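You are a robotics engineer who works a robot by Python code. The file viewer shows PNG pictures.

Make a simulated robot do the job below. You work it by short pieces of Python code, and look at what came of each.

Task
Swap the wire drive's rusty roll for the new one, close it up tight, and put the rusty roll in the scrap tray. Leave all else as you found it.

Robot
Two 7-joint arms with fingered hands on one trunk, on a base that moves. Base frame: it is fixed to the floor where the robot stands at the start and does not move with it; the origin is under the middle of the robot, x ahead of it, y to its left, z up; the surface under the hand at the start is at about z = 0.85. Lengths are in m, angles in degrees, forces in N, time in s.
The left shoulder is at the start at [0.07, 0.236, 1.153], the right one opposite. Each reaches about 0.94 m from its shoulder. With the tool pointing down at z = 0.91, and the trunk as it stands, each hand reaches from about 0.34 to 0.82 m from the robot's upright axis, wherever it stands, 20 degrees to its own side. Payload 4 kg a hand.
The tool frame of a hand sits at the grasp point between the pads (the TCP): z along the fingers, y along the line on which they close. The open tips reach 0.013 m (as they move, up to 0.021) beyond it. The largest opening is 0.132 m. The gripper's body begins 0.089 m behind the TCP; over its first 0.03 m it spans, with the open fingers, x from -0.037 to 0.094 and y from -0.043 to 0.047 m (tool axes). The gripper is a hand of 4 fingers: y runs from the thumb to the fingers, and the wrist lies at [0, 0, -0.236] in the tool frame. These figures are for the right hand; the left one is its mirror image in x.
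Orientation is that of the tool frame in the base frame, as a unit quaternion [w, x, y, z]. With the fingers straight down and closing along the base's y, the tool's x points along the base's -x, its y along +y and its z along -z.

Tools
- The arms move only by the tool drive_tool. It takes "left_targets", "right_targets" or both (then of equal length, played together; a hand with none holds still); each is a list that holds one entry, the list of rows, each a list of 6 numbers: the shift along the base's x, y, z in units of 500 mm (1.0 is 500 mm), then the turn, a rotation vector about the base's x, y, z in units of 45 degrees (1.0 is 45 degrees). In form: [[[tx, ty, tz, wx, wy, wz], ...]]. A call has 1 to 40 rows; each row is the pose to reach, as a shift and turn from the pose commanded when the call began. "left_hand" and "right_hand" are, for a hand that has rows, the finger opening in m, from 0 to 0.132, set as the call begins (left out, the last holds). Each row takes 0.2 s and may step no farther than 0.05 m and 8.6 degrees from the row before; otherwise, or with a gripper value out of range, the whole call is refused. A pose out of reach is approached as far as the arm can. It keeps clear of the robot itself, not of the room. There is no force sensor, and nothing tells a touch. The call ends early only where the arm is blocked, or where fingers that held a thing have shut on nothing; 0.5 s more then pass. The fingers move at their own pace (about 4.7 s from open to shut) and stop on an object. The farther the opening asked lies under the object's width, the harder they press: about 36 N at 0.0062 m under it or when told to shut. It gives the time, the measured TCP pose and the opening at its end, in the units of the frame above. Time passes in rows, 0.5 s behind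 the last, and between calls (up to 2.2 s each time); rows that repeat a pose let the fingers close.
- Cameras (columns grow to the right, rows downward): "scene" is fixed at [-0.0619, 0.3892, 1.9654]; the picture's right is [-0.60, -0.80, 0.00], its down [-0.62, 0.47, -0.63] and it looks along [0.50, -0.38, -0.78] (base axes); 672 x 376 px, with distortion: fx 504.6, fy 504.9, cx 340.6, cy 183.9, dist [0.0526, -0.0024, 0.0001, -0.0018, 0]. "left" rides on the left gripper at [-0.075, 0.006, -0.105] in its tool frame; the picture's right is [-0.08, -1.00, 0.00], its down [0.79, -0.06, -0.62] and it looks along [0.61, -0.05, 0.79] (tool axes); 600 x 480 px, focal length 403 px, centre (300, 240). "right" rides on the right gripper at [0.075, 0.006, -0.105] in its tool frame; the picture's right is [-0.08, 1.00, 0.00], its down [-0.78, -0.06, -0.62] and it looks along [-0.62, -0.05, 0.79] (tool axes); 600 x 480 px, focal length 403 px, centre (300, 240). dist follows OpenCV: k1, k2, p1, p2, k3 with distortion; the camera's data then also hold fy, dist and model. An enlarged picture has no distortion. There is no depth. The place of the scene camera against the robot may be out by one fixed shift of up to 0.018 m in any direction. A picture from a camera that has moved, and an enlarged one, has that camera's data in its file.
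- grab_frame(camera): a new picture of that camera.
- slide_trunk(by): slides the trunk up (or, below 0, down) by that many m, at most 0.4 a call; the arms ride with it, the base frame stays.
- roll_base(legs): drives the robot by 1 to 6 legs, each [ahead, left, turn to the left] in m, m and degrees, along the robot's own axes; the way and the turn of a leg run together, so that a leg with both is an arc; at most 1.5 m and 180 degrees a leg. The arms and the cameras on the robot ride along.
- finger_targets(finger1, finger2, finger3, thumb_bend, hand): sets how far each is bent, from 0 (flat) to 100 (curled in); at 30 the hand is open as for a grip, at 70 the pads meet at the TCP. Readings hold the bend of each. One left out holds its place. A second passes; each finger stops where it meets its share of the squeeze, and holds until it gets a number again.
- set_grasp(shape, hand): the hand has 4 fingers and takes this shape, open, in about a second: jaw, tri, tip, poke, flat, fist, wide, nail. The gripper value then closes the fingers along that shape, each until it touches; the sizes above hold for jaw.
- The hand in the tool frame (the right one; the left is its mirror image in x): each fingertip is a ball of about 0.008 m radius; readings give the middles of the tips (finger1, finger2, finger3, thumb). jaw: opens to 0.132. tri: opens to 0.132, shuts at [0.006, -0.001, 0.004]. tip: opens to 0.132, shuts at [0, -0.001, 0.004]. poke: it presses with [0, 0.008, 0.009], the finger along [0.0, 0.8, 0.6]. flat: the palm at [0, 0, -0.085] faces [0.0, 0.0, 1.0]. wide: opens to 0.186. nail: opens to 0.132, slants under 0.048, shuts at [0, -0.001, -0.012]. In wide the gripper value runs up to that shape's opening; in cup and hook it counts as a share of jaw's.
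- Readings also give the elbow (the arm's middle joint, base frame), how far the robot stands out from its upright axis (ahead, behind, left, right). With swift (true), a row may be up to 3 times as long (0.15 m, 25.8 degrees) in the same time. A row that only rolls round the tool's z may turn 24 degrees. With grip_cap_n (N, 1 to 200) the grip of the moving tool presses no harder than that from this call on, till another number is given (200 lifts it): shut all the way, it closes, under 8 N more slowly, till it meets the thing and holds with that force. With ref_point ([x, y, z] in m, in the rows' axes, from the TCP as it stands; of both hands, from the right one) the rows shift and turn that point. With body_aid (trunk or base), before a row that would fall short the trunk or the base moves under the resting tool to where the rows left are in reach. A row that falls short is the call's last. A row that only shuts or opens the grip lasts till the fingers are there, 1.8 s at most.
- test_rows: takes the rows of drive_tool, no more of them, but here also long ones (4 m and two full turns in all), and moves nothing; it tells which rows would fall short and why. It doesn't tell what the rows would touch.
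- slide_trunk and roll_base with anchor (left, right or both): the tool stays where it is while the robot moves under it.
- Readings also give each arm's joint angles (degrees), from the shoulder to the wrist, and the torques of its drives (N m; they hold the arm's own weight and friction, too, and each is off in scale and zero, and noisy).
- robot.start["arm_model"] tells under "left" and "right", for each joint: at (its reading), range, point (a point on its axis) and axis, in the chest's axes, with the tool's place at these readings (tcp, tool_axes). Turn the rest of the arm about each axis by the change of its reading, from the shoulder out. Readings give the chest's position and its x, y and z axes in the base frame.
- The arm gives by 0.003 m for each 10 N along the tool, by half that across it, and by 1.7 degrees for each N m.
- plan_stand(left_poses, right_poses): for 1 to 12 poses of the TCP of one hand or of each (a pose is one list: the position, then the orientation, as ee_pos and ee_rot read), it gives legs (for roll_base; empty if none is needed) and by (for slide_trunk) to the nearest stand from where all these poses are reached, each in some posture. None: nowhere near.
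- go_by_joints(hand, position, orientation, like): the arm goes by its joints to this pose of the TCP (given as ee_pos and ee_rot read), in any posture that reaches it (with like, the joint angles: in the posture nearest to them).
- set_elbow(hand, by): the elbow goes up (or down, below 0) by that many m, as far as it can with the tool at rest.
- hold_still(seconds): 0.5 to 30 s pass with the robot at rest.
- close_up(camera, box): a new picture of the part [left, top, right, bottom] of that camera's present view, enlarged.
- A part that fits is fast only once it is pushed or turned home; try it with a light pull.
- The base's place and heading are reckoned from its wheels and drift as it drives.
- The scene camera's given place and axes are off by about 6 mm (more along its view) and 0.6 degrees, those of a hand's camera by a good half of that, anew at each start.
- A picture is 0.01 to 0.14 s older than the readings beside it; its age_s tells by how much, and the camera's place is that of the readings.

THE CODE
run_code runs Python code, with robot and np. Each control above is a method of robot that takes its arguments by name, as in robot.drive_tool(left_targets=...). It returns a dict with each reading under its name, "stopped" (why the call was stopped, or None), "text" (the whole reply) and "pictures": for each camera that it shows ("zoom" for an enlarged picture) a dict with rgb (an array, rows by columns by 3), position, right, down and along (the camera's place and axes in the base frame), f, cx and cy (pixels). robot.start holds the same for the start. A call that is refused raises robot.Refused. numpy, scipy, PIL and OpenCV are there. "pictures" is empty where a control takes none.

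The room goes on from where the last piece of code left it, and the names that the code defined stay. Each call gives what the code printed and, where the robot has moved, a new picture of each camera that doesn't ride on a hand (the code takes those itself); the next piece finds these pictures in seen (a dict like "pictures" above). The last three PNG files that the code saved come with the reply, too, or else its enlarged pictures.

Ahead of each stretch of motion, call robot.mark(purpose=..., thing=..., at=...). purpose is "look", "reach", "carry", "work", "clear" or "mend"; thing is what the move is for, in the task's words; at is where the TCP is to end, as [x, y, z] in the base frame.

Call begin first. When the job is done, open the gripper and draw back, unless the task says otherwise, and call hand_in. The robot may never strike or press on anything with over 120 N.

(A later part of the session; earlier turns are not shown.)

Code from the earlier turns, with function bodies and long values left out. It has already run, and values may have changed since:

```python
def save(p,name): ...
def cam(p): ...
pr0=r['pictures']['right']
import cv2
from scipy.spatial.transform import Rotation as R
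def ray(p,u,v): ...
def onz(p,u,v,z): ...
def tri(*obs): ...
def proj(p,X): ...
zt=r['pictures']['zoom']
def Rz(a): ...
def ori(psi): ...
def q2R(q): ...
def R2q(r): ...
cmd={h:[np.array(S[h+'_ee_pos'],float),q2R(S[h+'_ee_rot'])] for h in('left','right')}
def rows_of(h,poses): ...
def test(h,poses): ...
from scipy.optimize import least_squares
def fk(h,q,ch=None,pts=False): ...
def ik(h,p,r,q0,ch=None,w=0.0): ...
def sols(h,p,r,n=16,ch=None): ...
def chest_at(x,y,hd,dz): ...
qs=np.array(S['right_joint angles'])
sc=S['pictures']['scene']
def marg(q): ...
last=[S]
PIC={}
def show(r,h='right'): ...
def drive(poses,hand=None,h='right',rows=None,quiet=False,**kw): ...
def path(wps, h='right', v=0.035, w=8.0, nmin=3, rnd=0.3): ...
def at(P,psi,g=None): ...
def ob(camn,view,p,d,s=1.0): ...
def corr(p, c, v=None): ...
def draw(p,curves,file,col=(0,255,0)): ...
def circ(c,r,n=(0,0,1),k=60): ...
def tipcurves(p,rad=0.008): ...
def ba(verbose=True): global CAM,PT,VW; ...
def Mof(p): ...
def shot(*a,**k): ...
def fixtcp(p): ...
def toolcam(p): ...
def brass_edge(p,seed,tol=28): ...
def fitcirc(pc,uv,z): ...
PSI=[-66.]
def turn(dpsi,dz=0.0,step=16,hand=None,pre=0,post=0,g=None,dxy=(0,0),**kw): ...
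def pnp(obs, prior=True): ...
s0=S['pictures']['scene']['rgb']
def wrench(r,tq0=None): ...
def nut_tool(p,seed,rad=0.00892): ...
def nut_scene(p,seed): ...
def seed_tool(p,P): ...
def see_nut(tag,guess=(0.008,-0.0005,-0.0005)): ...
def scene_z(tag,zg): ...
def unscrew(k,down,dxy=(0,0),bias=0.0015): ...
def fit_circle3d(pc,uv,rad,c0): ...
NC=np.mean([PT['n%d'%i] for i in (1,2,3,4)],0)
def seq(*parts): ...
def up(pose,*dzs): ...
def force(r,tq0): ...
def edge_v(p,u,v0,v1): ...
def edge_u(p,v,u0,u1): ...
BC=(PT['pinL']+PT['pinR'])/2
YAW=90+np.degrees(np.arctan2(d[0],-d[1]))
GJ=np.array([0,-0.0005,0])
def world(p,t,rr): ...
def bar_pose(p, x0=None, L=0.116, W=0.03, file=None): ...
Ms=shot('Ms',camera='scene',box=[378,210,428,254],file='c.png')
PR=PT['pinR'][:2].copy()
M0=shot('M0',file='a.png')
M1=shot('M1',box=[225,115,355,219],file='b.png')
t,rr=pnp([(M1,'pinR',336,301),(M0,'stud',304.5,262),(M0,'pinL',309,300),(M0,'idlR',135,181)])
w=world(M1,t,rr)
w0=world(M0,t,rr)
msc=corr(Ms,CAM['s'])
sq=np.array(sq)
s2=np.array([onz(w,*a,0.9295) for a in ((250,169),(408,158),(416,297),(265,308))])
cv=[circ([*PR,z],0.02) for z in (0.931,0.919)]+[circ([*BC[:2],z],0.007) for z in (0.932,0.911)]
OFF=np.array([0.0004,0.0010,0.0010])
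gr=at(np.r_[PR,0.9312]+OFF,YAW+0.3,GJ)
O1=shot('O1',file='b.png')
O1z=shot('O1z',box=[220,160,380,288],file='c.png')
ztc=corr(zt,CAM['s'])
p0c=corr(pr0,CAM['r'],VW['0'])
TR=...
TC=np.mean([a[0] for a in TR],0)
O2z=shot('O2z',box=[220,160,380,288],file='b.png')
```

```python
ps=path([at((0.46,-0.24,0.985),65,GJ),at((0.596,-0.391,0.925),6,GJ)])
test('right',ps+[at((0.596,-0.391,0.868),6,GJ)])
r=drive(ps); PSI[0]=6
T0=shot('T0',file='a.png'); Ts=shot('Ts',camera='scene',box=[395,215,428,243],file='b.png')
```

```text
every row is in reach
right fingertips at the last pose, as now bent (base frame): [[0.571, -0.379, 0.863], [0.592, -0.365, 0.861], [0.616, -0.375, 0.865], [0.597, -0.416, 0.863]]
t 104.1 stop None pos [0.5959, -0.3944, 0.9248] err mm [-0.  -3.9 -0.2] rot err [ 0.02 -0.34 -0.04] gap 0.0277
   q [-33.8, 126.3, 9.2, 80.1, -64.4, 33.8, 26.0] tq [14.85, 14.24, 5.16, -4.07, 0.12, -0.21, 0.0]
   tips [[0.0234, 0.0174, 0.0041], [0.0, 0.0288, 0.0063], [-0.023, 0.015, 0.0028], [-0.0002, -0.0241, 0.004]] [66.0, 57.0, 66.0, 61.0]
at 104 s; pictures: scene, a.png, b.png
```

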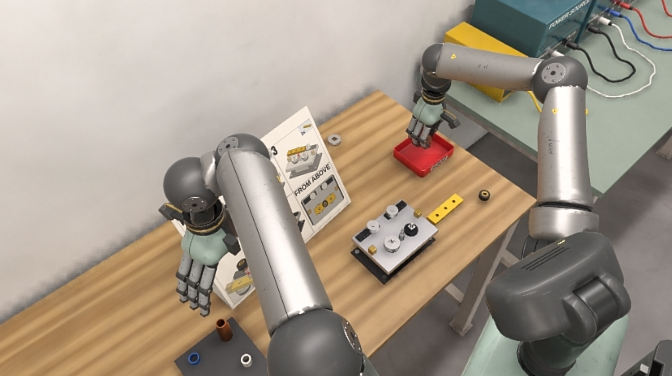

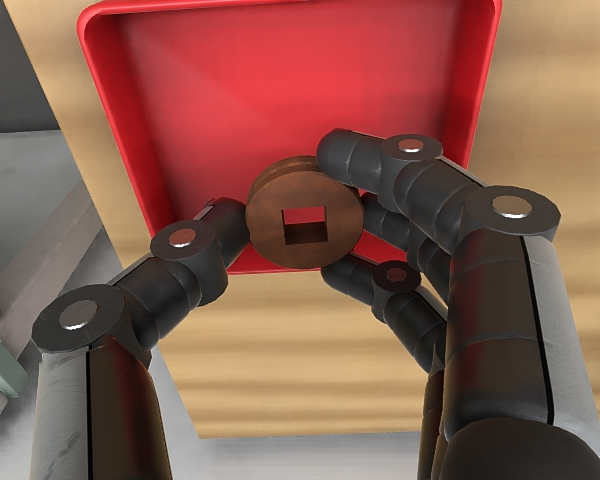

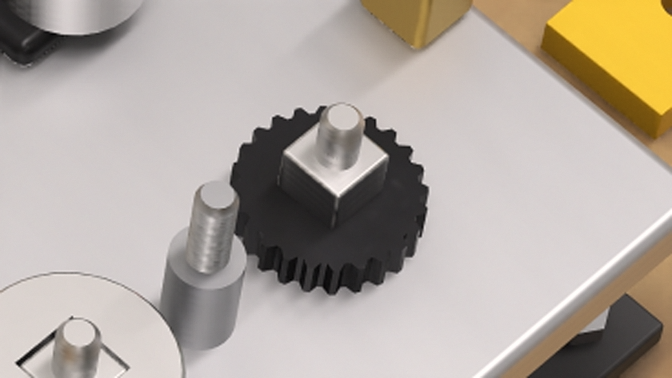

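```python
tc=toolcam(T0)
e=np.array([onz(tc,*a,0.925-0.878) for a in ((92,40),(150,215),(489,30),(467,150),(300,4),(280,271))]); print(e)
assert e[:2,1].max()<-0.058 and e[2:4,1].min()>0.058
end=at((0.596,-0.391,0.868),6,GJ)
r=drive(up(end,0.05,0.036,0.02,0.009,0.003,0))
T1=shot('T1',file='a.png')
robot.mark(purpose='clear',thing="the rusty roll",at=[0.596,-0.391,0.93])
r=drive([end],hand=0.047)
T2=shot('T2',file='b.png')
for (x,y,hd) in [(0.03,0.03,20),(0.03,0.05,20),(0.04,0.06,20),(0.05,0.06,20),(0.05,0.08,20)]:
    print(x,y,hd)
    for p in ((0.80,-0.218,0.86),(0.80,-0.218,0.93),(0.81,-0.208,0.86)):
        q,e=ik('right',np.array(p),ori(13),qs,chest_at(x,y,hd,0),w=2); print('   ',q.round(0),round(e,1),fk('right',q,chest_at(x,y,hd,0),True)[2][3])
print(last[0]['left_ee_pos'],last[0]['left_elbow'])
scc=dict(sc); scc=corr(scc,CAM['s'])
print('card',[onz(scc,*a,0.85) for a in ((233,309),(351,204),(183,261))],[onz(scc,*a,z) for a in ((164,209),(306,107)) for z in (1.1,1.15)])
```

```text
[[ 0.052  -0.0682  0.047 ]
 [-0.0225 -0.0706  0.047 ]
 [ 0.0445  0.0704  0.047 ]
 [-0.0007  0.0708  0.047 ]
 [ 0.0574  0.0056  0.047 ]
 [-0.0622 -0.0141  0.047 ]]
t 105.6 stop None pos [0.5945, -0.3918, 0.8686] err mm [-1.4 -1.3  0.6] rot err [ 0.71 -0.42 -0.38] gap 0.0284
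   q [-40.1, 123.4, 10.9, 80.9, -58.7, 29.9, 29.0] tq [12.38, 12.2, 4.75, -3.09, 0.18, 0.1, -0.06]
   tips [[0.0234, 0.0174, 0.0041], [0.0, 0.0288, 0.0063], [-0.023, 0.015, 0.0028], [-0.0002, -0.0241, 0.004]] [66.0, 58.0, 67.0, 61.0]
t 107.3 stop None pos [0.5955, -0.3925, 0.8668] err mm [-0.4 -2.  -1.2] rot err [ 0.6  -0.43 -0.38] gap 0.0511
   q [-40.1, 123.5, 10.9, 80.9, -58.7, 29.8, 29.0] tq [13.6, 12.68, 4.41, -2.96, -0.03, -0.08, -0.04]
   tips [[0.0229, 0.0303, 0.005], [-0.0001, 0.0371, 0.0052], [-0.0233, 0.031, 0.0044], [0.0006, -0.0352, 0.0039]] [57.0, 53.0, 56.0, 54.0]
0.03 0.03 20
    [-66. 147.  23.  55. -52.  45.  33.] 1.3 [ 0.5    -0.2388  1.2486]
    [-66. 147.  36.  44. -76.  42.  14.] 1.7 [ 0.4998 -0.2332  1.2533]
    [-66. 147.  24.  56. -52.  44.  34.] 9.4 [ 0.5    -0.2383  1.2489]
0.03 0.05 20
    [-65. 147.  17.  56. -47.  48.  35.] 0.1 [ 0.4979 -0.2222  1.2531]
    [-64. 147.  28.  46. -70.  48.  17.] 0.5 [ 0.4962 -0.2179  1.2615]
    [-66. 147.  20.  54. -49.  47.  34.] 6.2 [ 0.5    -0.2199  1.2479]
0.04 0.06 20
    [-63. 145.  16.  60. -47.  46.  35.] 0.1 [ 0.5021 -0.2251  1.261 ]
    [-56. 147.  15.  58. -54.  51.  30.] 0.1 [ 0.4911 -0.2191  1.2928]
    [-65. 147.  17.  56. -47.  48.  35.] 0.1 [ 0.5079 -0.2122  1.2531]
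0.05 0.06 20
    [-61. 143.  18.  63. -49.  43.  35.] 0.1 [ 0.5073 -0.2355  1.266 ]
    [-54. 146.  15.  62. -54.  49.  31.] 0.1 [ 0.4948 -0.2287  1.3005]
    [-63. 146.  17.  60. -47.  46.  36.] 0.1 [ 0.513  -0.2215  1.2611]
0.05 0.08 20
    [-60. 142.  16.  62. -47.  45.  33.] 0.0 [ 0.5053 -0.2221  1.2656]
    [-54. 145.  13.  61. -53.  50.  29.] 0.0 [ 0.4932 -0.2151  1.2998]
    [-62. 145.  15.  59. -46.  47.  35.] 0.1 [ 0.5112 -0.2085  1.2607]
[0.4164, 0.299, 1.1833] [0.11, 0.3034, 1.4323]
card [array([0.5077, 0.293 , 0.85  ]), array([ 0.5826, -0.1139,  0.85  ]), array([0.6964, 0.3296, 0.85  ])] [array([0.6654, 0.32  , 1.1   ]), array([0.6236, 0.3242, 1.15  ]), array([ 0.7436, -0.0932,  1.1   ]), array([ 0.6973, -0.0652,  1.15  ])]
at 107 s; pictures: scene, a.png, b.png
```

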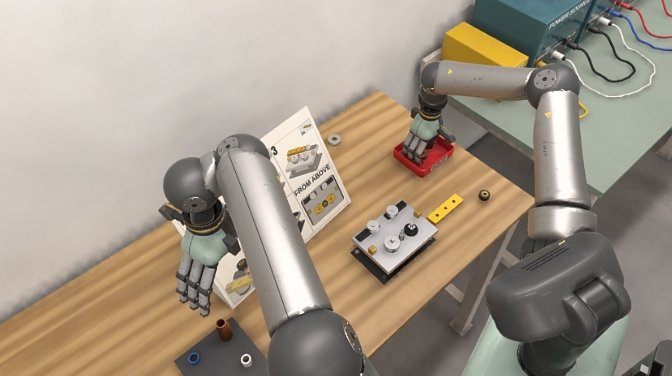

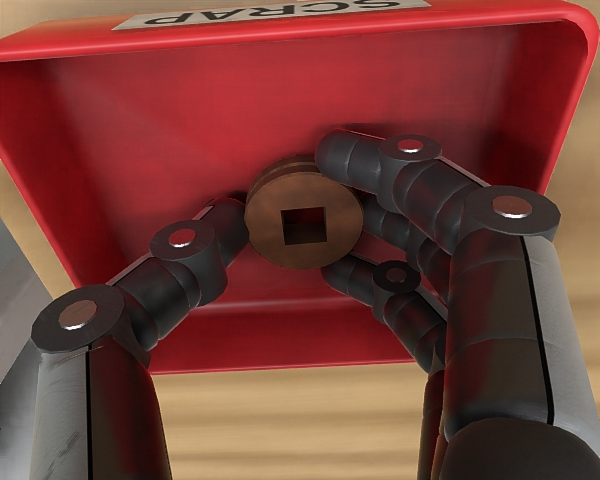

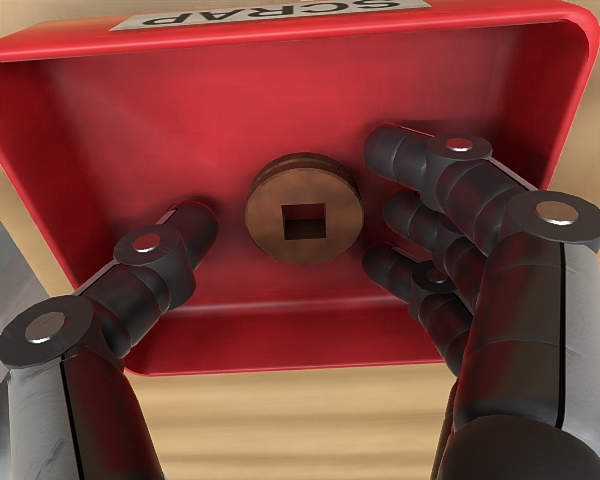

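```python
r=drive(up(end,0.006,0.022,0.045,0.062,0.068),hand=0.056)
robot.mark(purpose='reach',thing="the new roll",at=[0.80,-0.218,0.863])
def ride(leg):
    b0=np.array(last[0]['robot x, y, heading'])
    r=robot.roll_base(legs=[leg]); last[0]=r; b1=np.array(r['robot x, y, heading'])
    dR=Rz(b1[2]-b0[2]); cmd['right']=[dR.apply(cmd['right'][0]-[b0[0],b0[1],0])+[b1[0],b1[1],0],dR*cmd['right'][1]]; PSI[0]+=b1[2]-b0[2]
    print(b0,b1,r['text'].split('\n')[-1]); show(r); return r
d=Rz(-24.7).apply([0.093,0.012,0]); LEG=[float(d[0]),float(d[1]),10.0]
r=ride(LEG)
ps=path([at((0.800,-0.218,0.895),12.8+0.3,GJ)],v=0.025)
t=test('right',ps+[at((0.803,-0.215,0.86),13.1,GJ)])
if 'every row' in t['text']:
    r=drive(ps); PSI[0]=13.1
V0=shot('V0',file='a.png'); V1=shot('V1',box=[225,115,365,227],file='b.png')
```

```text
t 108.7 stop None pos [0.5957, -0.393, 0.9351] err mm [-0.2 -2.5 -0.9] rot err [ 0.6  -0.43 -0.38] gap 0.0563
   q [-32.9, 126.9, 8.9, 79.6, -64.9, 35.1, 25.9] tq [13.34, 14.67, 4.7, -4.29, -0.01, -0.06, -0.07]
   tips [[0.0233, 0.035, 0.0051], [-0.0005, 0.0369, 0.0051], [-0.0228, 0.0359, 0.0048], [0.0004, -0.0381, 0.0026]] [54.0, 53.0, 53.0, 53.0]
[-0.0713 -0.0004 19.7   ] [ 0.0217  0.0093 30.    ] chest axes: [[0.8684, 0.4958, -0.0031], [-0.4958, 0.8684, 0.0017], [0.0036, 0.0001, 1.0]]
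t 110.5 stop None pos [0.748, -0.258, 0.9353] err mm [ 0.1 -2.8 -0.7] rot err [ 0.37 -0.18 -0.67] gap 0.0563
   q [-33.1, 127.2, 8.8, 79.4, -65.0, 35.4, 25.8] tq [14.14, 13.78, 4.56, -3.86, 0.03, -0.2, -0.05]
   tips [[0.0233, 0.035, 0.0051], [-0.0005, 0.0369, 0.0051], [-0.0228, 0.0359, 0.0048], [0.0004, -0.0381, 0.0026]] [54.0, 53.0, 53.0, 53.0]
every row is in reach
right fingertips at the last pose, as now bent (base frame): [[0.773, -0.188, 0.854], [0.795, -0.182, 0.854], [0.817, -0.177, 0.854], [0.811, -0.254, 0.856]]
t 112.1 stop None pos [0.7998, -0.2211, 0.8925] err mm [-0.1 -3.6 -2.5] rot err [ 0.35 -0.07 -0.47] gap 0.0563
   q [-50.9, 133.6, 15.5, 66.3, -57.7, 40.6, 31.8] tq [18.21, 9.3, 3.62, -4.49, 0.14, -0.21, -0.06]
   tips [[0.0233, 0.035, 0.0051], [-0.0005, 0.0369, 0.0051], [-0.0228, 0.0359, 0.0048], [0.0004, -0.0381, 0.0026]] [54.0, 53.0, 53.0, 53.0]
at 112 s; pictures: scene, a.png, b.png
```

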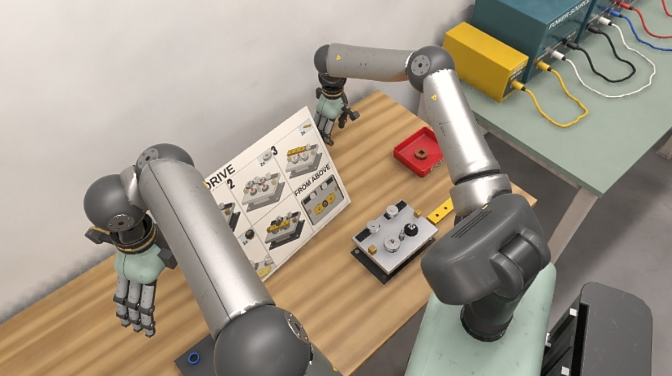

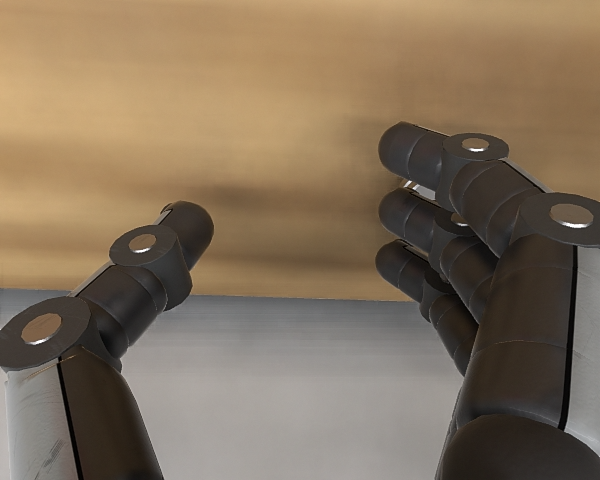

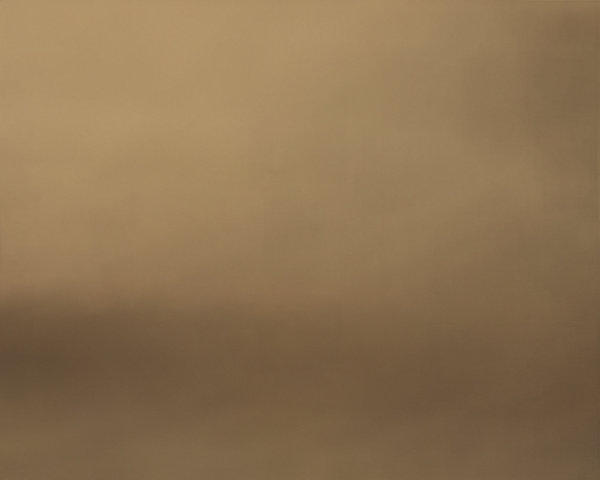

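```python
Vs=shot('Vs',camera='scene',box=[295,85,375,155]); pc=corr(Vs,CAM['s']); draw(pc,tipcurves(pc)+[circ(NC,0.02)],'a.png')
tc=toolcam(V0)
e=[(u,edge_v(V0,u,275,310)) for u in (10,50,200,300,400)]
X=np.array([onz(tc,u,v,0.043) for u,v in e]); print(X); print('edge angle in tool',np.degrees(np.arctan(np.polyfit(X[:,1],X[:,0],1)[0])))
Ac=corr(PIC['A'],CAM['r'],VW['A']); e=[(u,edge_v(PIC['A'],u,385,435)) for u in (190,250,350,400)]
XA=np.array([onz(Ac,u,v,0.849) for u,v in e]); print(XA,np.degrees(np.arctan(np.polyfit(XA[:,1],XA[:,0],1)[0])))
p=shot('V2',box=[370,150,470,230],file='b.png')
print(last[0]['text'])
p=robot.grab_frame(camera='left')['pictures']['left']; save(p,'c.png'); plV=p
```

```text
[[-0.0592 -0.1556  0.043 ]
 [-0.062  -0.1353  0.043 ]
 [-0.0717 -0.0576  0.043 ]
 [-0.0784 -0.0049  0.043 ]
 [-0.0851  0.0487  0.043 ]]
edge angle in tool -7.20133266601531
[[ 0.8962 -0.4338  0.849 ]
 [ 0.8866 -0.3319  0.849 ]
 [ 0.8714 -0.1748  0.849 ]
 [ 0.864  -0.1017  0.849 ]] -5.5206087406549464
time: 112.1
left_ee_pos: [0.4513, 0.3925, 1.1815]
left_ee_rot: [-0.001, -0.256, 0.967, 0.001]
left_finger_gap: 0.1318
left_shape: jaw
left_bend: [30.0, 30.0, 30.0, 30.0]
left_fingertips: [[-0.0235, 0.0732, 0.0056], [-0.0004, 0.0741, 0.0047], [0.0226, 0.0743, 0.0054], [0.0003, -0.0763, 0.0045]]
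left_joint angles: [147.6, 2.2, -137.9, 68.6, -83.5, 67.2, -136.4]
left_joint torques: [16.97, 2.22, 2.86, -7.99, -0.06, 0.04, -0.1]
left_elbow: [0.1491, 0.3471, 1.4334]
right_ee_pos: [0.7998, -0.2211, 0.8925]
right_ee_rot: [0.001, -0.11, 0.994, 0.003]
right_finger_gap: 0.0563
right_shape: jaw
right_bend: [54.0, 53.0, 53.0, 53.0]
right_fingertips: [[0.0233, 0.035, 0.0051], [-0.0005, 0.0369, 0.0051], [-0.0228, 0.0359, 0.0048], [0.0004, -0.0381, 0.0026]]
right_joint angles: [-50.9, 133.6, 15.5, 66.3, -57.7, 40.6, 31.8]
right_joint torques: [18.21, 9.3, 3.62, -4.49, 0.14, -0.21, -0.06]
right_elbow: [0.5031, -0.2651, 1.2849]
right joints allow a turn about the tool's z of: [150.0, -230.0]
trunk travel left (down, up): [-0.632, 0.308]
robot x, y, heading: [0.0215, 0.0091, 30.0]
stands out: [0.662, 0.288, 0.306, 0.662]
chest position: [0.0262, 0.0142, 1.1522]
chest axes: [[0.8685, 0.4956, -0.0039], [-0.4956, 0.8685, 0.0017], [0.0042, 0.0005, 1.0]]
at 112 s; pictures: a.png, b.png, c.png
```

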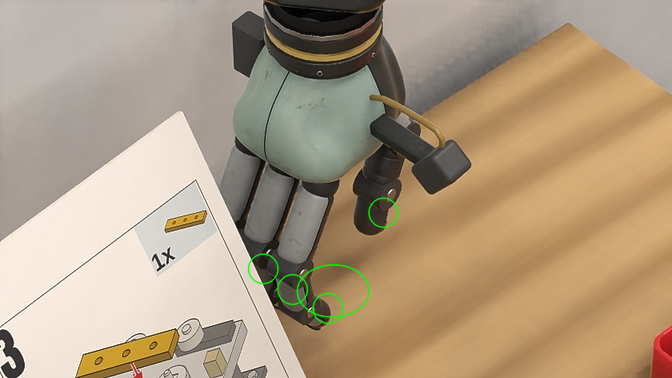

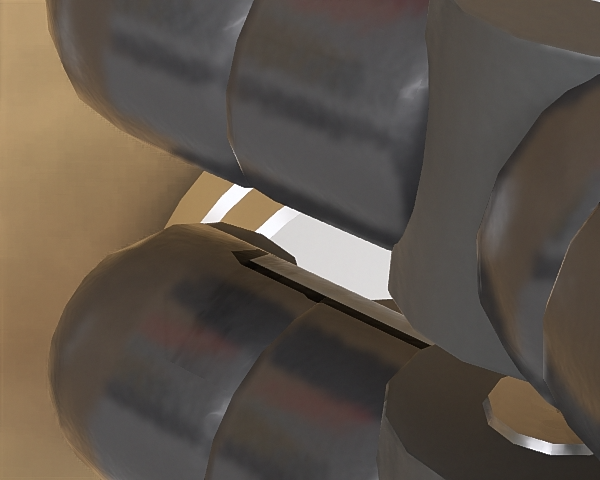

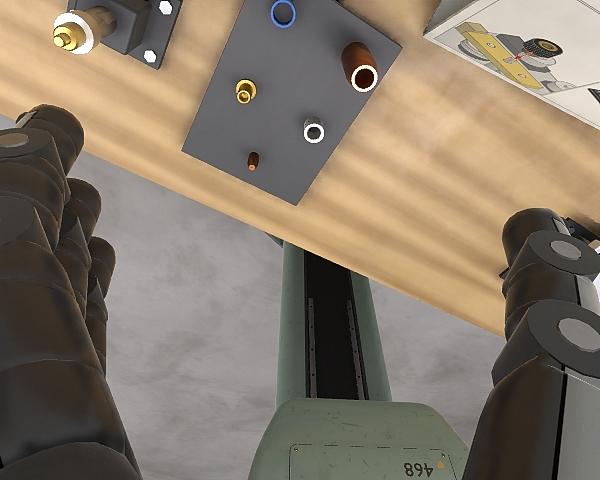

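```python
tc=toolcam(PIC['V2'])
for (a,b,z) in (((163,228),(203,172),0.043),((203,222),(243,187),0.037),((258,233),(290,208),0.0315)):
    A_=onz(tc,*a,z);B_=onz(tc,*b,z); m=(A_+B_)/2; d=B_-A_; n=np.array([-d[1],d[0],0]); n/=np.linalg.norm(n); n*=np.sign(n[1])
    c=m+n*np.sqrt(0.02**2-(d@d)/4); print(c,cmd['right'][0]+cmd['right'][1].apply(c))
print('wall foot',[onz(p0c,*a,0) for a in ((42,168),(158,150))])
# finger knuckle extents in the tool frame
tc=toolcam(V0)
def onx(p,u,v,x): o,d=ray(p,u,v); return o+d*(x-o[0])/d[0]
print('thumb joints',onx(tc,143,243,0.011),onx(tc,41,329,0.012),'finger joints',onx(tc,475,144,0.034),onx(tc,571,215,0.034))
s1=seen['scene']['rgb']
for n,(a,b,c,d) in {'card':(325,180,352,215),'tray':(392,150,440,180)}.items():
    g0=cv2.cvtColor(s0[b:d,a:c],cv2.COLOR_RGB2GRAY).astype(np.float32); g1=cv2.cvtColor(s1[b:d,a:c],cv2.COLOR_RGB2GRAY).astype(np.float32)
    print(n,cv2.findTransformECC(g0,g1,np.eye(2,3,dtype=np.float32),cv2.MOTION_TRANSLATION)[1][:,2])
p=shot('card2',camera='scene',box=[255,100,360,245],file='a.png')
p=shot('card3',camera='scene',box=[220,140,320,260],file='b.png')
```

```text
[-0.022   0.0607  0.043 ] [ 0.8076 -0.1534  0.852 ]
[-0.0231  0.059   0.037 ] [ 0.809  -0.1548  0.858 ]
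[-0.0221  0.0603  0.0315] [ 0.8078 -0.1538  0.8635]
wall foot [array([ 0.9945, -1.2625,  0.    ]), array([ 0.9612, -0.8568,  0.    ])]
thumb joints [ 0.011  -0.0426 -0.0188] [ 0.012  -0.0559 -0.0495] finger joints [ 0.034   0.0454 -0.0185] [ 0.034   0.0518 -0.049 ]
card [-0.1337 -0.1818]
tray [-0.3811 -0.4417]
at 112 s; pictures: a.png, b.png
```

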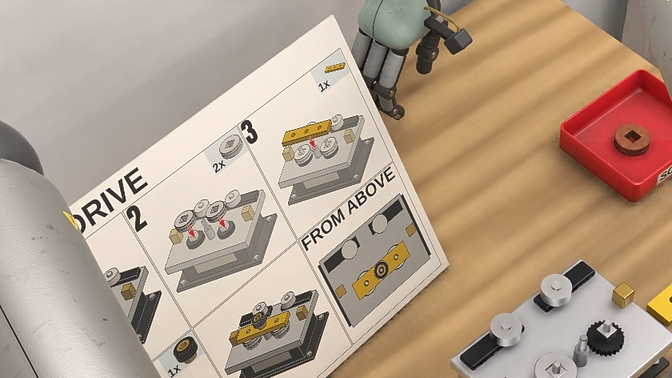

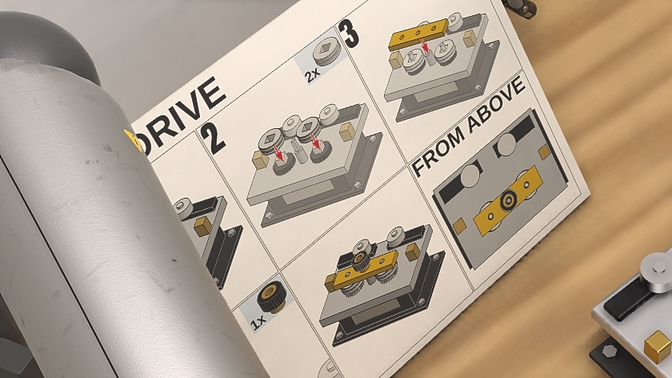

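```python
robot.mark(purpose='reach',thing="the new roll",at=[0.808,-0.154,0.865])
ps=path([at((0.795,-0.195,0.90),58,GJ),at((0.803,-0.160,0.897),103,GJ)])
t=test('right',ps+[at((0.810,-0.15,0.862),103,GJ)])
if 'every row' in t['text']:
    r=drive(ps,hand=0.053); PSI[0]=103
    W0=shot('W0',file='a.png'); W1=shot('W1',box=[215,125,355,237],file='b.png'); Ws=shot('Ws',camera='scene',box=[265,45,385,165],file='c.png')
```

```text
every row is in reach
right fingertips at the last pose, as now bent (base frame): [[0.78, -0.183, 0.856], [0.774, -0.161, 0.856], [0.769, -0.138, 0.856], [0.846, -0.145, 0.858]]
t 115.4 stop None pos [0.8013, -0.163, 0.8962] err mm [-1.2 -2.9 -0.8] rot err [ 0.2   0.43 -0.82] gap 0.0526
   q [-50.4, 144.2, 5.3, 70.3, -40.5, 47.6, -40.4] tq [19.39, 8.85, 2.05, -5.55, -0.07, -0.17, 0.0]
   tips [[0.023, 0.0348, 0.0059], [-0.0006, 0.0336, 0.0047], [-0.023, 0.034, 0.0057], [-0.0004, -0.0364, 0.0042]] [54.0, 54.0, 54.0, 54.0]
at 115 s; pictures: scene, a.png, b.png, c.png
```

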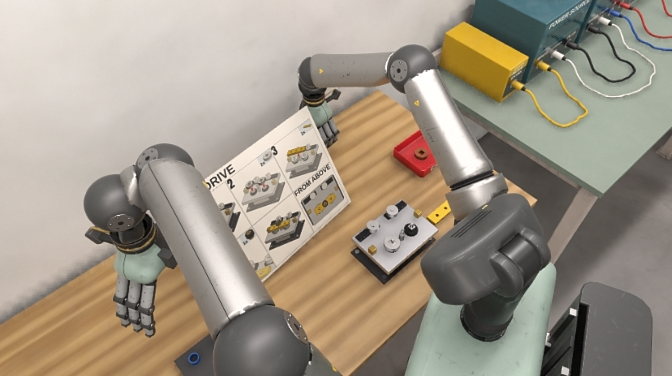

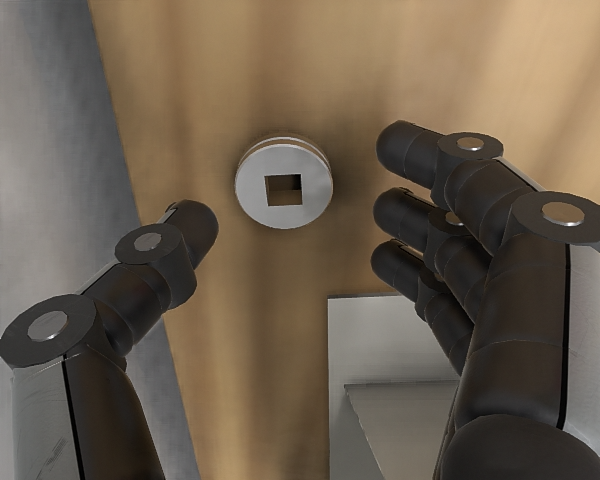

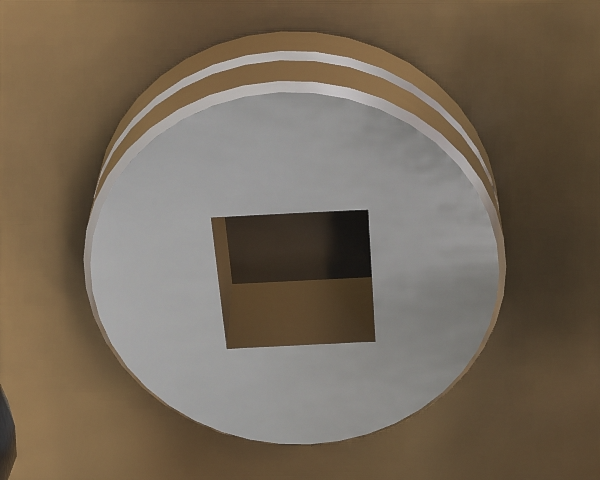

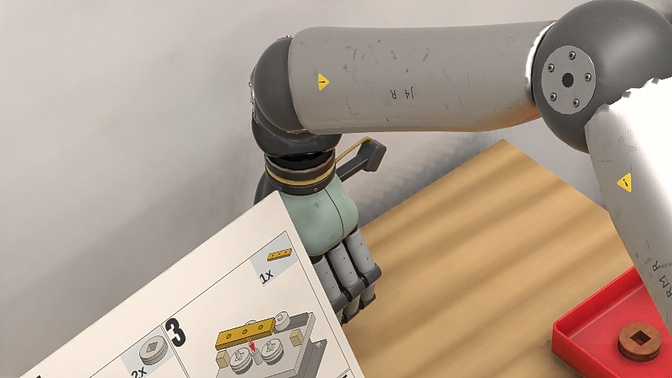

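```python
def sq_pose(p,uv,free=False,a=0.01465):
    # uv: top-left, top-right, bottom-right, bottom-left of the bore in the picture
    pc=toolcam(p); Q=np.array([[1,-1,0],[1,1,0],[-1,1,0],[-1,-1,0]])*a/2
    f=lambda x: np.r_[(proj(pc,R.from_rotvec(x[3:]).apply(Q)+x[:3])-np.array(uv)).ravel(),x[3:5]/(0.1 if free else 0.003)]
    s=least_squares(f,np.zeros(6),x_scale=[.001]*3+[.02]*3); print('roll in tool',(s.x[:3]*1000).round(2),np.degrees(s.x[3:]).round(2),np.abs(s.fun).max().round(1)); return s.x
xw=sq_pose(W1,[(211,217),(368.5,209.5),(375.5,341),(226,348.5)])
sq_pose(M1,[(240,169),(410,156),(418,305),(257,317)])
sq_pose(O1z,[(218,187),(387,175),(393,308),(234,321)])
sq_pose(O2z,[(229,187),(399,174),(403,306),(245,320)],True)
tc=toolcam(W1); print(np.linalg.norm(onz(tc,84,265,xw[2]+.001)-onz(tc,506,262,xw[2]+.001)))
print('card foot in tool',onz(toolcam(W0),328,297,xw[2]+0.011),onz(toolcam(W0),344,385,xw[2]+0.011))
```

```text
roll in tool [-6.84 -6.02 34.62] [0.03 0.03 1.52] 0.8
roll in tool [ 0.75 -0.13 39.95] [0.04 0.01 0.07] 0.7
roll in tool [-0.93  1.7   0.6 ] [ 0.09 -0.03 -0.07] 1.7
roll in tool [-1.1   2.68  0.86] [2.46 0.18 0.49] 0.5
0.04035948866559412
card foot in tool [-0.0821  0.0101  0.0456] [-0.1676  0.018   0.0456]
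at 115 s; pictures: none, as the robot has not moved
```

```python
Pn=cmd['right'][0]+cmd['right'][1].apply([-0.0065,-0.006,0.034]); print(Pn)
GR=np.array([0,0.0015,0])
gn=at((Pn[0],Pn[1],0.8655),101.5,GR); PSI[0]=101.5
mid=((cmd['right'][0]+gn[0]+[0,0,0.024])/2,ori(102.2))
r=drive([mid]+up(gn,0.022,0.014,0.007,0.002,0))
X0=shot('X0',file='a.png'); X1=shot('X1',box=[220,160,380,288],file='b.png')
```

```text
[ 0.8069 -0.1524  0.863 ]
t 117.1 stop None pos [0.8082, -0.1549, 0.8646] err mm [-0.2 -2.8 -0.9] rot err [ 0.27  0.52 -0.47] gap 0.0527
   q [-55.7, 144.3, 7.4, 67.5, -38.6, 46.5, -37.9] tq [18.12, 7.58, 1.92, -5.25, 0.25, -0.14, -0.07]
   tips [[0.023, 0.0348, 0.0059], [-0.0006, 0.0336, 0.0047], [-0.023, 0.034, 0.0057], [-0.0004, -0.0364, 0.0042]] [53.0, 54.0, 54.0, 54.0]
at 117 s; pictures: scene, a.png, b.png
```

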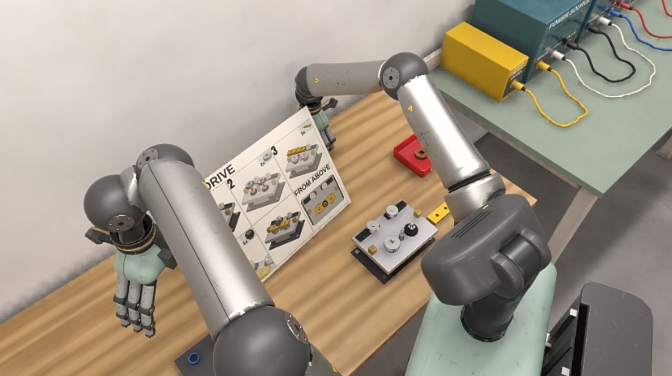

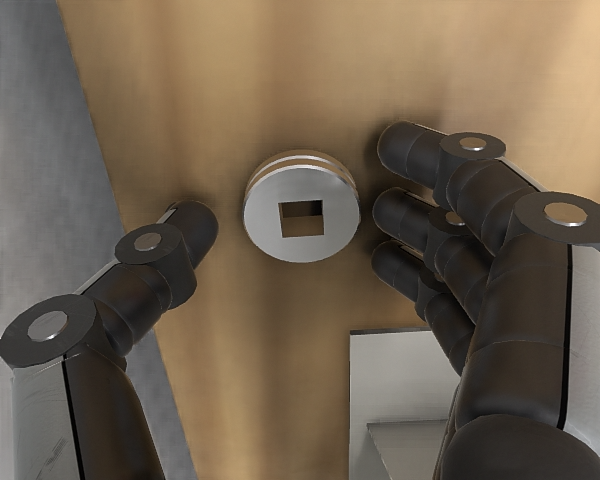

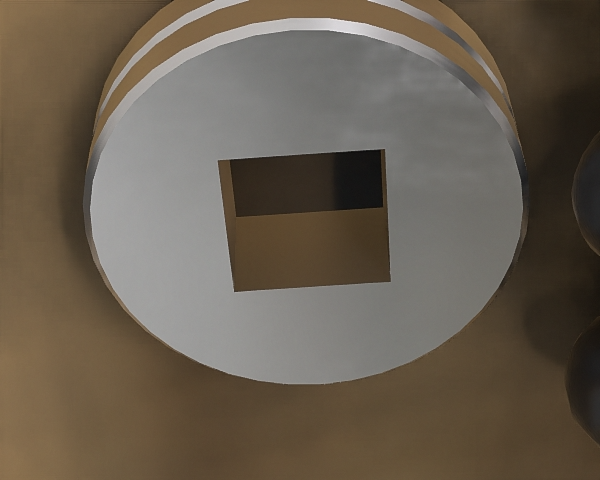

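```python
xx=sq_pose(X1,[(217.5,160),(385.5,149),(391,281.5),(233.5,292)])
tc=toolcam(X1); dia=np.linalg.norm(onz(tc,83,205,xx[2]+.001)-onz(tc,529,195,xx[2]+.001)); zt2=-0.108+(xx[2]+0.108)*0.04/dia; print(dia,zt2)
dz=-float(np.clip((xx[2]+zt2)/2-0.002,0,0.002)); print(dz)
gn2=(gn[0]+[0,0,dz],gn[1])
r=drive([gn2]*6,hand=0.008,grip_cap_n=15)
Y1=shot('Y1',box=[220,160,380,288],file='a.png')
robot.mark(purpose='carry',thing="the new roll",at=[0.393,-0.154,0.933])
r=drive(up(gn2,0.003,0.009,0.017,0.026))
Y2=shot('Y2',box=[220,160,380,288],file='b.png'); Y0=shot('Y0',file='c.png')
```

```text
roll in tool [-0.1   1.67  3.61] [0.04 0.03 0.24] 0.9
0.04012889087400243 0.003247602930051316
-0.0014268379397054417
t 118.8 stop None pos [0.81, -0.1534, 0.8645] err mm [ 1.6 -1.3  0.4] rot err [ 0.2   0.43 -0.95] gap 0.0265
   q [-55.6, 144.1, 7.6, 67.6, -38.6, 46.1, -37.5] tq [16.69, 6.64, 1.29, -4.15, -0.3, 0.09, -0.03]
   tips [[0.0229, 0.0175, 0.0048], [-0.0006, 0.0278, 0.0053], [-0.0231, 0.0112, 0.0028], [0.0009, -0.0232, 0.0026]] [65.0, 58.0, 69.0, 61.0]
t 120.0 stop None pos [0.8071, -0.1557, 0.8887] err mm [-1.3 -3.6 -1.4] rot err [ 0.2   0.43 -0.95] gap 0.026
   q [-52.5, 144.8, 6.2, 68.3, -40.0, 48.1, -38.3] tq [19.62, 8.56, 2.1, -6.17, 0.03, -0.07, -0.08]
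   tips [[0.0229, 0.0175, 0.0048], [-0.0006, 0.0278, 0.0053], [-0.0236, 0.0115, 0.0035], [0.0009, -0.0232, 0.0026]] [65.0, 58.0, 69.0, 61.0]
at 120 s; pictures: scene, a.png, b.png, c.png
```

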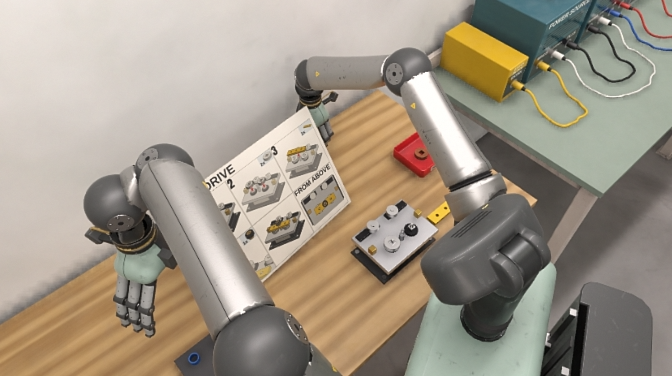

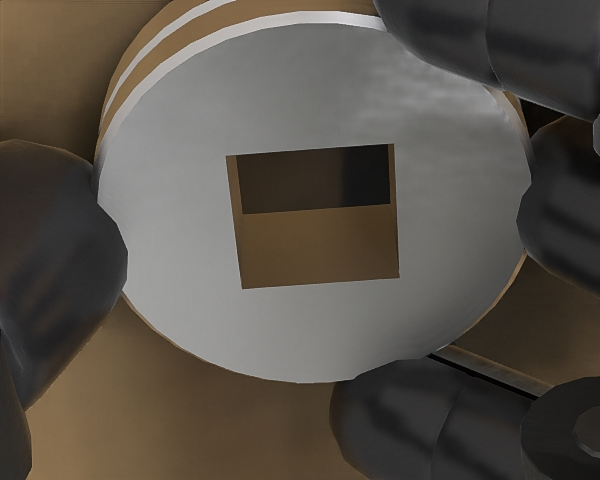

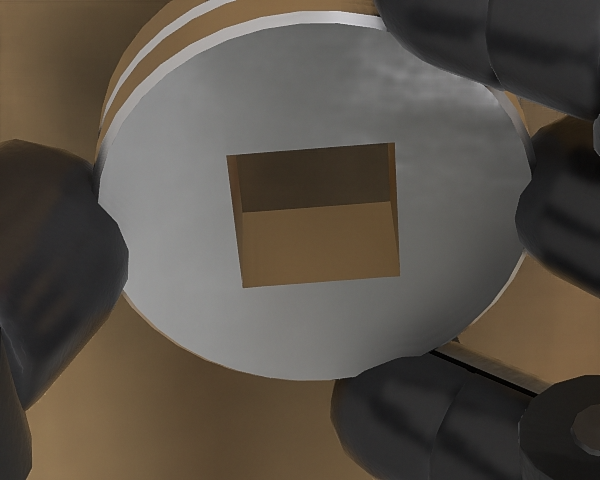

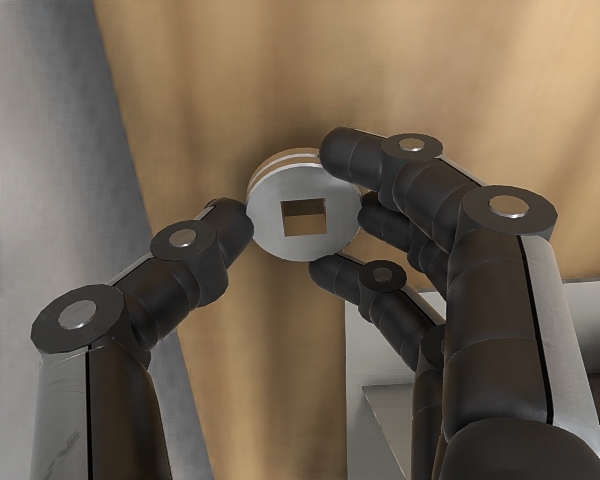

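```python
xy=sq_pose(Y2,[(226,155),(395,142),(400,276),(243,288)],True)
ps=path([at((0.785,-0.198,0.905),102.5,GR),at((0.64,-0.20,0.955),104.5,GR),at((0.535,-0.155,0.975),105.5,GR)])
test('right',ps)
r=drive(ps); PSI[0]=105.5
Y3=shot('Y3',box=[220,160,380,288],file='a.png')
def shift_between(p,q,roi):
    a,b,c,d=roi; g=lambda p:cv2.GaussianBlur((p['rgb'][...,2].astype(np.float32)-0.7*p['rgb'][...,0]),(5,5),0)
    m=cv2.matchTemplate(g(q),g(p)[b:d,a:c],cv2.TM_CCOEFF_NORMED); _,v,_,l=cv2.minMaxLoc(m); return l[0]-a,l[1]-b,round(v,2)
s=shift_between(Y2,Y3,(200,120,430,310)); print(s)
if s[2]>0.6 and abs(s[1])<14:
    r=ride([-LEG[0],-LEG[1],-10.0])
    r=drive(path([at(np.r_[PR,0.972]+OFF,YAW+0.3,np.r_[xy[:2],0])],v=0.03)); PSI[0]=YAW+0.3
    Z1=shot('Z1',box=[220,160,380,288],file='a.png'); Z0=shot('Z0',file='b.png'); Zs=shot('Zs',camera='scene',box=[378,205,428,249],file='c.png')
```

```text
roll in tool [0.63 2.55 3.3 ] [1.41 0.3  0.16] 0.3
every row is in reach
right fingertips at the last pose, as now bent (base frame): [[0.526, -0.184, 0.969], [0.509, -0.165, 0.969], [0.52, -0.138, 0.97], [0.559, -0.151, 0.971]]
t 122.8 stop None pos [0.5352, -0.1592, 0.9744] err mm [-1.2 -4.6 -0.6] rot err [ 0.16  0.59 -0.71] gap 0.0247
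   q [1.5, 131.9, -1.0, 131.4, -59.8, 31.0, -26.2] tq [6.49, 11.35, 4.72, -4.13, 0.09, -0.06, -0.09]
   tips [[0.0229, 0.0175, 0.0048], [-0.0006, 0.0278, 0.0053], [-0.0236, 0.0115, 0.0035], [0.0002, -0.0224, 0.0042]] [65.0, 58.0, 69.0, 62.0]
Traceback (most recent call last):
  File "code55", line 10, in <module>
    s=shift_between(Y2,Y3,(200,120,430,310)); print(s)
  File "code55", line 9, in shift_between
    m=cv2.matchTemplate(g(q),g(p)[b:d,a:c],cv2.TM_CCOEFF_NORMED); _,v,_,l=cv2.minMaxLoc(m); return l[0]-a,l[1]-b,round(v,2)
cv2.error: OpenCV(4.12.0) /io/opencv/modules/imgproc/src/templmatch.cpp:1168: error: (-215:Assertion failed) (depth == CV_8U || depth == CV_32F) && type == _templ.type() && _img.dims() <= 2 in function 'matchTemplate'
at 123 s; pictures: scene, a.png
```

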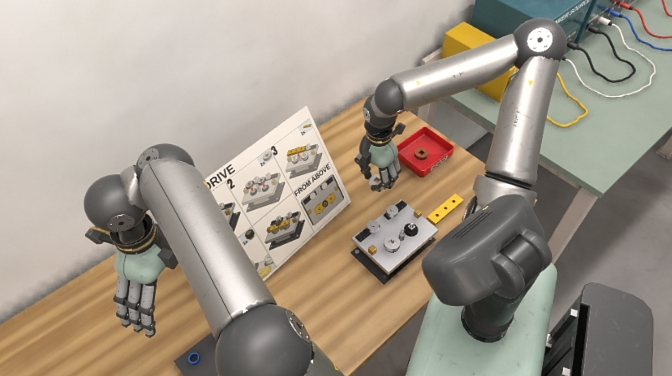

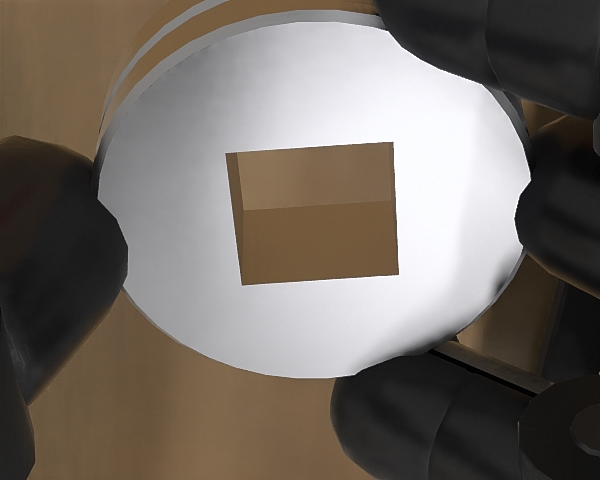

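```python
r=ride([-LEG[0],-LEG[1],-10.0])
r=drive(path([at(np.r_[PR,0.972]+OFF,YAW+0.3,np.r_[xy[:2],0])],v=0.03)); PSI[0]=YAW+0.3
Z1=shot('Z1',box=[220,160,380,288],file='a.png'); Z0=shot('Z0',file='b.png'); Zs=shot('Zs',camera='scene',box=[378,205,428,249],file='c.png')
```

```text
[ 0.0215  0.0091 30.    ] [-0.0714 -0.0023 19.8   ] chest axes: [[0.9411, 0.3381, -0.0026], [-0.3381, 0.9411, 0.0012], [0.0029, -0.0003, 1.0]]
t 124.5 stop None pos [0.4043, -0.2573, 0.9734] err mm [-2.1 -2.7 -1.6] rot err [ 0.22  0.58 -0.36] gap 0.0247
   q [1.3, 131.9, -1.1, 131.2, -59.7, 31.0, -26.4] tq [6.84, 12.4, 4.89, -4.03, 0.09, -0.11, -0.08]
   tips [[0.0229, 0.0175, 0.0048], [-0.0006, 0.0278, 0.0053], [-0.0236, 0.0115, 0.0035], [0.0002, -0.0224, 0.0042]] [65.0, 58.0, 69.0, 62.0]
t 126.2 stop None pos [0.3948, -0.1554, 0.9713] err mm [-1.2 -2.9 -1.7] rot err [ 0.14  0.49 -0.59] gap 0.0247
   q [-15.9, 134.0, 24.0, 133.9, -59.1, 30.6, -6.8] tq [9.26, 8.71, 4.64, -3.68, 0.1, -0.21, 0.0]
   tips [[0.0229, 0.0175, 0.0048], [-0.0006, 0.0278, 0.0053], [-0.0236, 0.0115, 0.0035], [0.0002, -0.0224, 0.0042]] [65.0, 58.0, 69.0, 62.0]
at 126 s; pictures: scene, a.png, b.png, c.png
```

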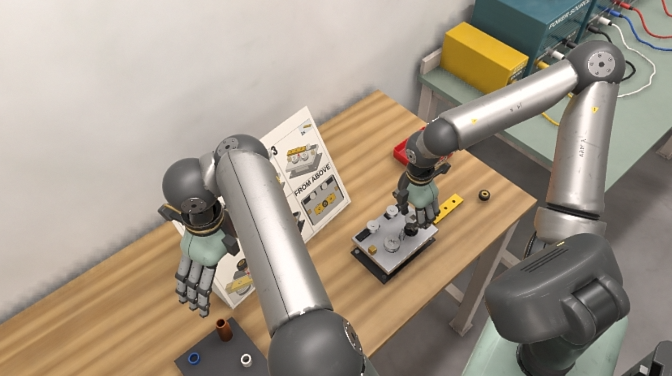

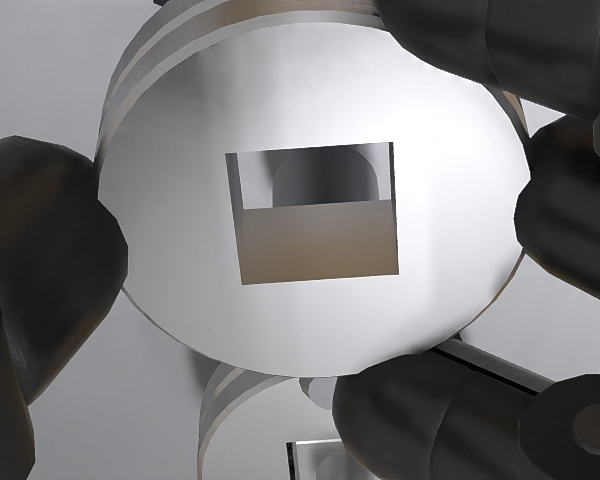

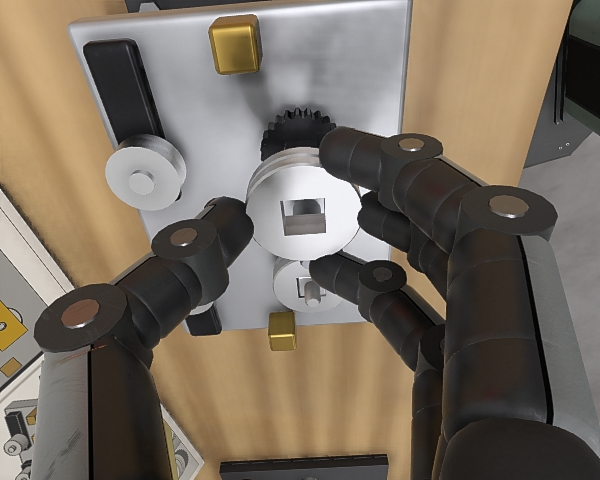

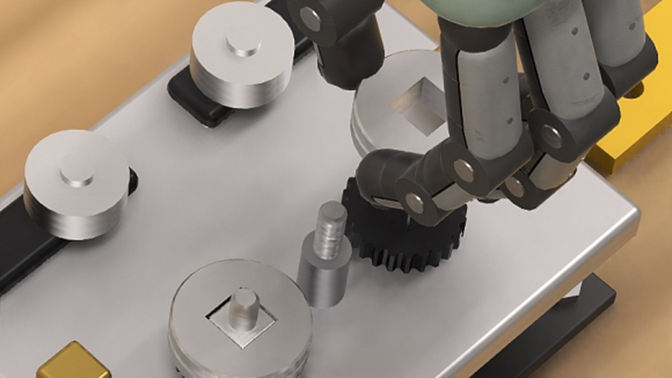

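```python
tM,rM=pnp([(M1,'pinR',336,301),(M0,'stud',304.5,262),(M0,'pinL',309,300),(M0,'idlR',135,181)])
wM=world(M0,tM,rM)
PATCH={'idlR':(np.r_[PT['idlR'][:2],0.9312],0.018),'brR':(onz(wM,229,48,0.931),0.011),'lev':(onz(wM,105,55,0.9195),0.014),'brL':(onz(wM,279,341,0.931),0.011)}
def ortho(w,c,h,res=0.00015):
    s=np.arange(-h,h+1e-9,res); X,Y=np.meshgrid(s,s); uv=proj(w,np.stack([X+c[0],Y+c[1],0*X+c[2]],-1)).astype(np.float32)
    im=np.log(cv2.remap(w['rgb'],uv[...,0],uv[...,1],cv2.INTER_CUBIC,borderMode=cv2.BORDER_REPLICATE).astype(np.float32)+25)
    im=cv2.GaussianBlur(im,(0,0),2); g=np.sqrt((cv2.Sobel(im,cv2.CV_32F,1,0)**2+cv2.Sobel(im,cv2.CV_32F,0,1)**2).sum(2)); return np.sqrt(g).astype(np.float32)
def locate(p,t0,r0,names=None,ref=None,quiet=False):
    ref=ref or wM; t,rr=np.array(t0,float),r0; res=0.00015
    for rngm in (0.006,0.0015):
        w=world(p,t,rr); obs=[]; sc_=[]
        for n,(c,h) in PATCH.items():
            if names and n not in names: continue
            m=cv2.matchTemplate(ortho(w,c,h+rngm),ortho(ref,c,h),cv2.TM_CCOEFF_NORMED); _,v,_,l=cv2.minMaxLoc(m)
            d=np.array(l)*res-rngm; sc_.append((n,round(v,2),(d*1000).round(2)))
            if v>0.5: obs.append((p,c,*proj(w,c+[d[0],d[1],0])))
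        import io,contextlib
        if rngm>0.002:
            with contextlib.redirect_stdout(io.StringIO()): t,rr=pnp(obs)
        else: print(sc_); t,rr=pnp(obs)
    return t,rr
def yaw_of(r): m=r.as_matrix(); return np.degrees(np.arctan2(-m[1,0],-m[0,0]))
def roll_world(x,t,rr):
    Rw=rr*R.from_rotvec(x[3:]); top=t+rr.apply(x[:3]); bot=top+Rw.apply([0,0,0.012]); print('  top',top,'bottom',bot,'yaw',round(yaw_of(Rw),2),'axis tilt',np.degrees(-Rw.apply([0,0,1])[:2]).round(2)); return top,bot,Rw
print('rusty roll seated, from M0'); roll_world(sq_pose(M1,[(240,169),(410,156),(418,305),(257,317)]),tM,rM)
print('rusty roll seated, from O1'); t,rr=locate(O1,O1['tcp'],O1['rot']); roll_world(sq_pose(O1z,[(218,187),(387,175),(393,308),(234,321)]),t,rr)
print('pin in O1',onz(world(O1z,t,rr),305,328,0.9421))
print('now'); t,rr=locate(Z0,Z0['tcp'],Z0['rot']); xz=sq_pose(Z1,[(224.5,153),(393.5,141),(399,274),(242,285)],True); top,bot,Rw=roll_world(xz,t,rr)
e=[(300,23),(200,48),(250,29),(150,84),(118,125),(100,175),(350,26),(150,318),(200,353),(260,373),(310,377),(490,305),(515,268),(520,135)]
w=world(Z1,t,rr); n=Rw.apply([0,0,1]); Q=np.array([[1,-1,0],[1,1,0],[-1,1,0],[-1,-1,0],[1,-1,0]])*0.0073
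draw(w,[circ(top,0.0193,n),top+Rw.apply(Q),bot+Rw.apply(Q)],'a.png')
```

```text
pnp tcp [ 0.3935 -0.1534  0.9708] minus read [ 0.  -0.7 -0.5] minus cmd [-0.1 -0.5 -1.4] rot [0.05 0.01 0.06] res 2.0
rusty roll seated, from M0
roll in tool [ 0.75 -0.13 39.95] [0.04 0.01 0.07] 0.7
  top [ 0.3934 -0.1541  0.9308] bottom [ 0.3934 -0.1541  0.9188] yaw 94.94 axis tilt [ 0.37 -0.05]
rusty roll seated, from O1
[('idlR', 0.46, array([0.6 , 0.45])), ('brR', 0.8, array([-0.  ,  0.15])), ('lev', 0.8, array([-0.  , -0.15])), ('brL', 0.89, array([-0., -0.]))]
pnp tcp [ 0.3946 -0.1545  0.9315] minus read [ 1.3  0.6 -0.2] minus cmd [ 1.6 -1.1 -0.7] rot [ 0.01 -0.    0.02] res 0.6
roll in tool [-0.93  1.7   0.6 ] [ 0.09 -0.03 -0.07] 1.7
  top [ 0.3928 -0.1537  0.9309] bottom [ 0.3928 -0.1537  0.9189] yaw 95.07 axis tilt [ 0.23 -0.29]
pin in O1 [ 0.3932 -0.1539  0.9421]
now
[('idlR', 0.81, array([-0., -0.])), ('brR', 0.88, array([-0., -0.])), ('lev', 0.97, array([-0., -0.])), ('brL', 0.9, array([-0., -0.]))]
pnp tcp [ 0.3956 -0.1542  0.9708] minus read [ 0.8  1.2 -0.5] minus cmd [-0.4 -1.8 -2.2] rot [-0. -0.  0.] res 0.0
roll in tool [0.76 2.45 3.45] [0.58 0.93 0.01] 0.3
  top [ 0.3932 -0.1552  0.9674] bottom [ 0.3932 -0.1553  0.9554] yaw 94.86 axis tilt [-0.15  0.67]
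at 126 s; pictures: a.png
```

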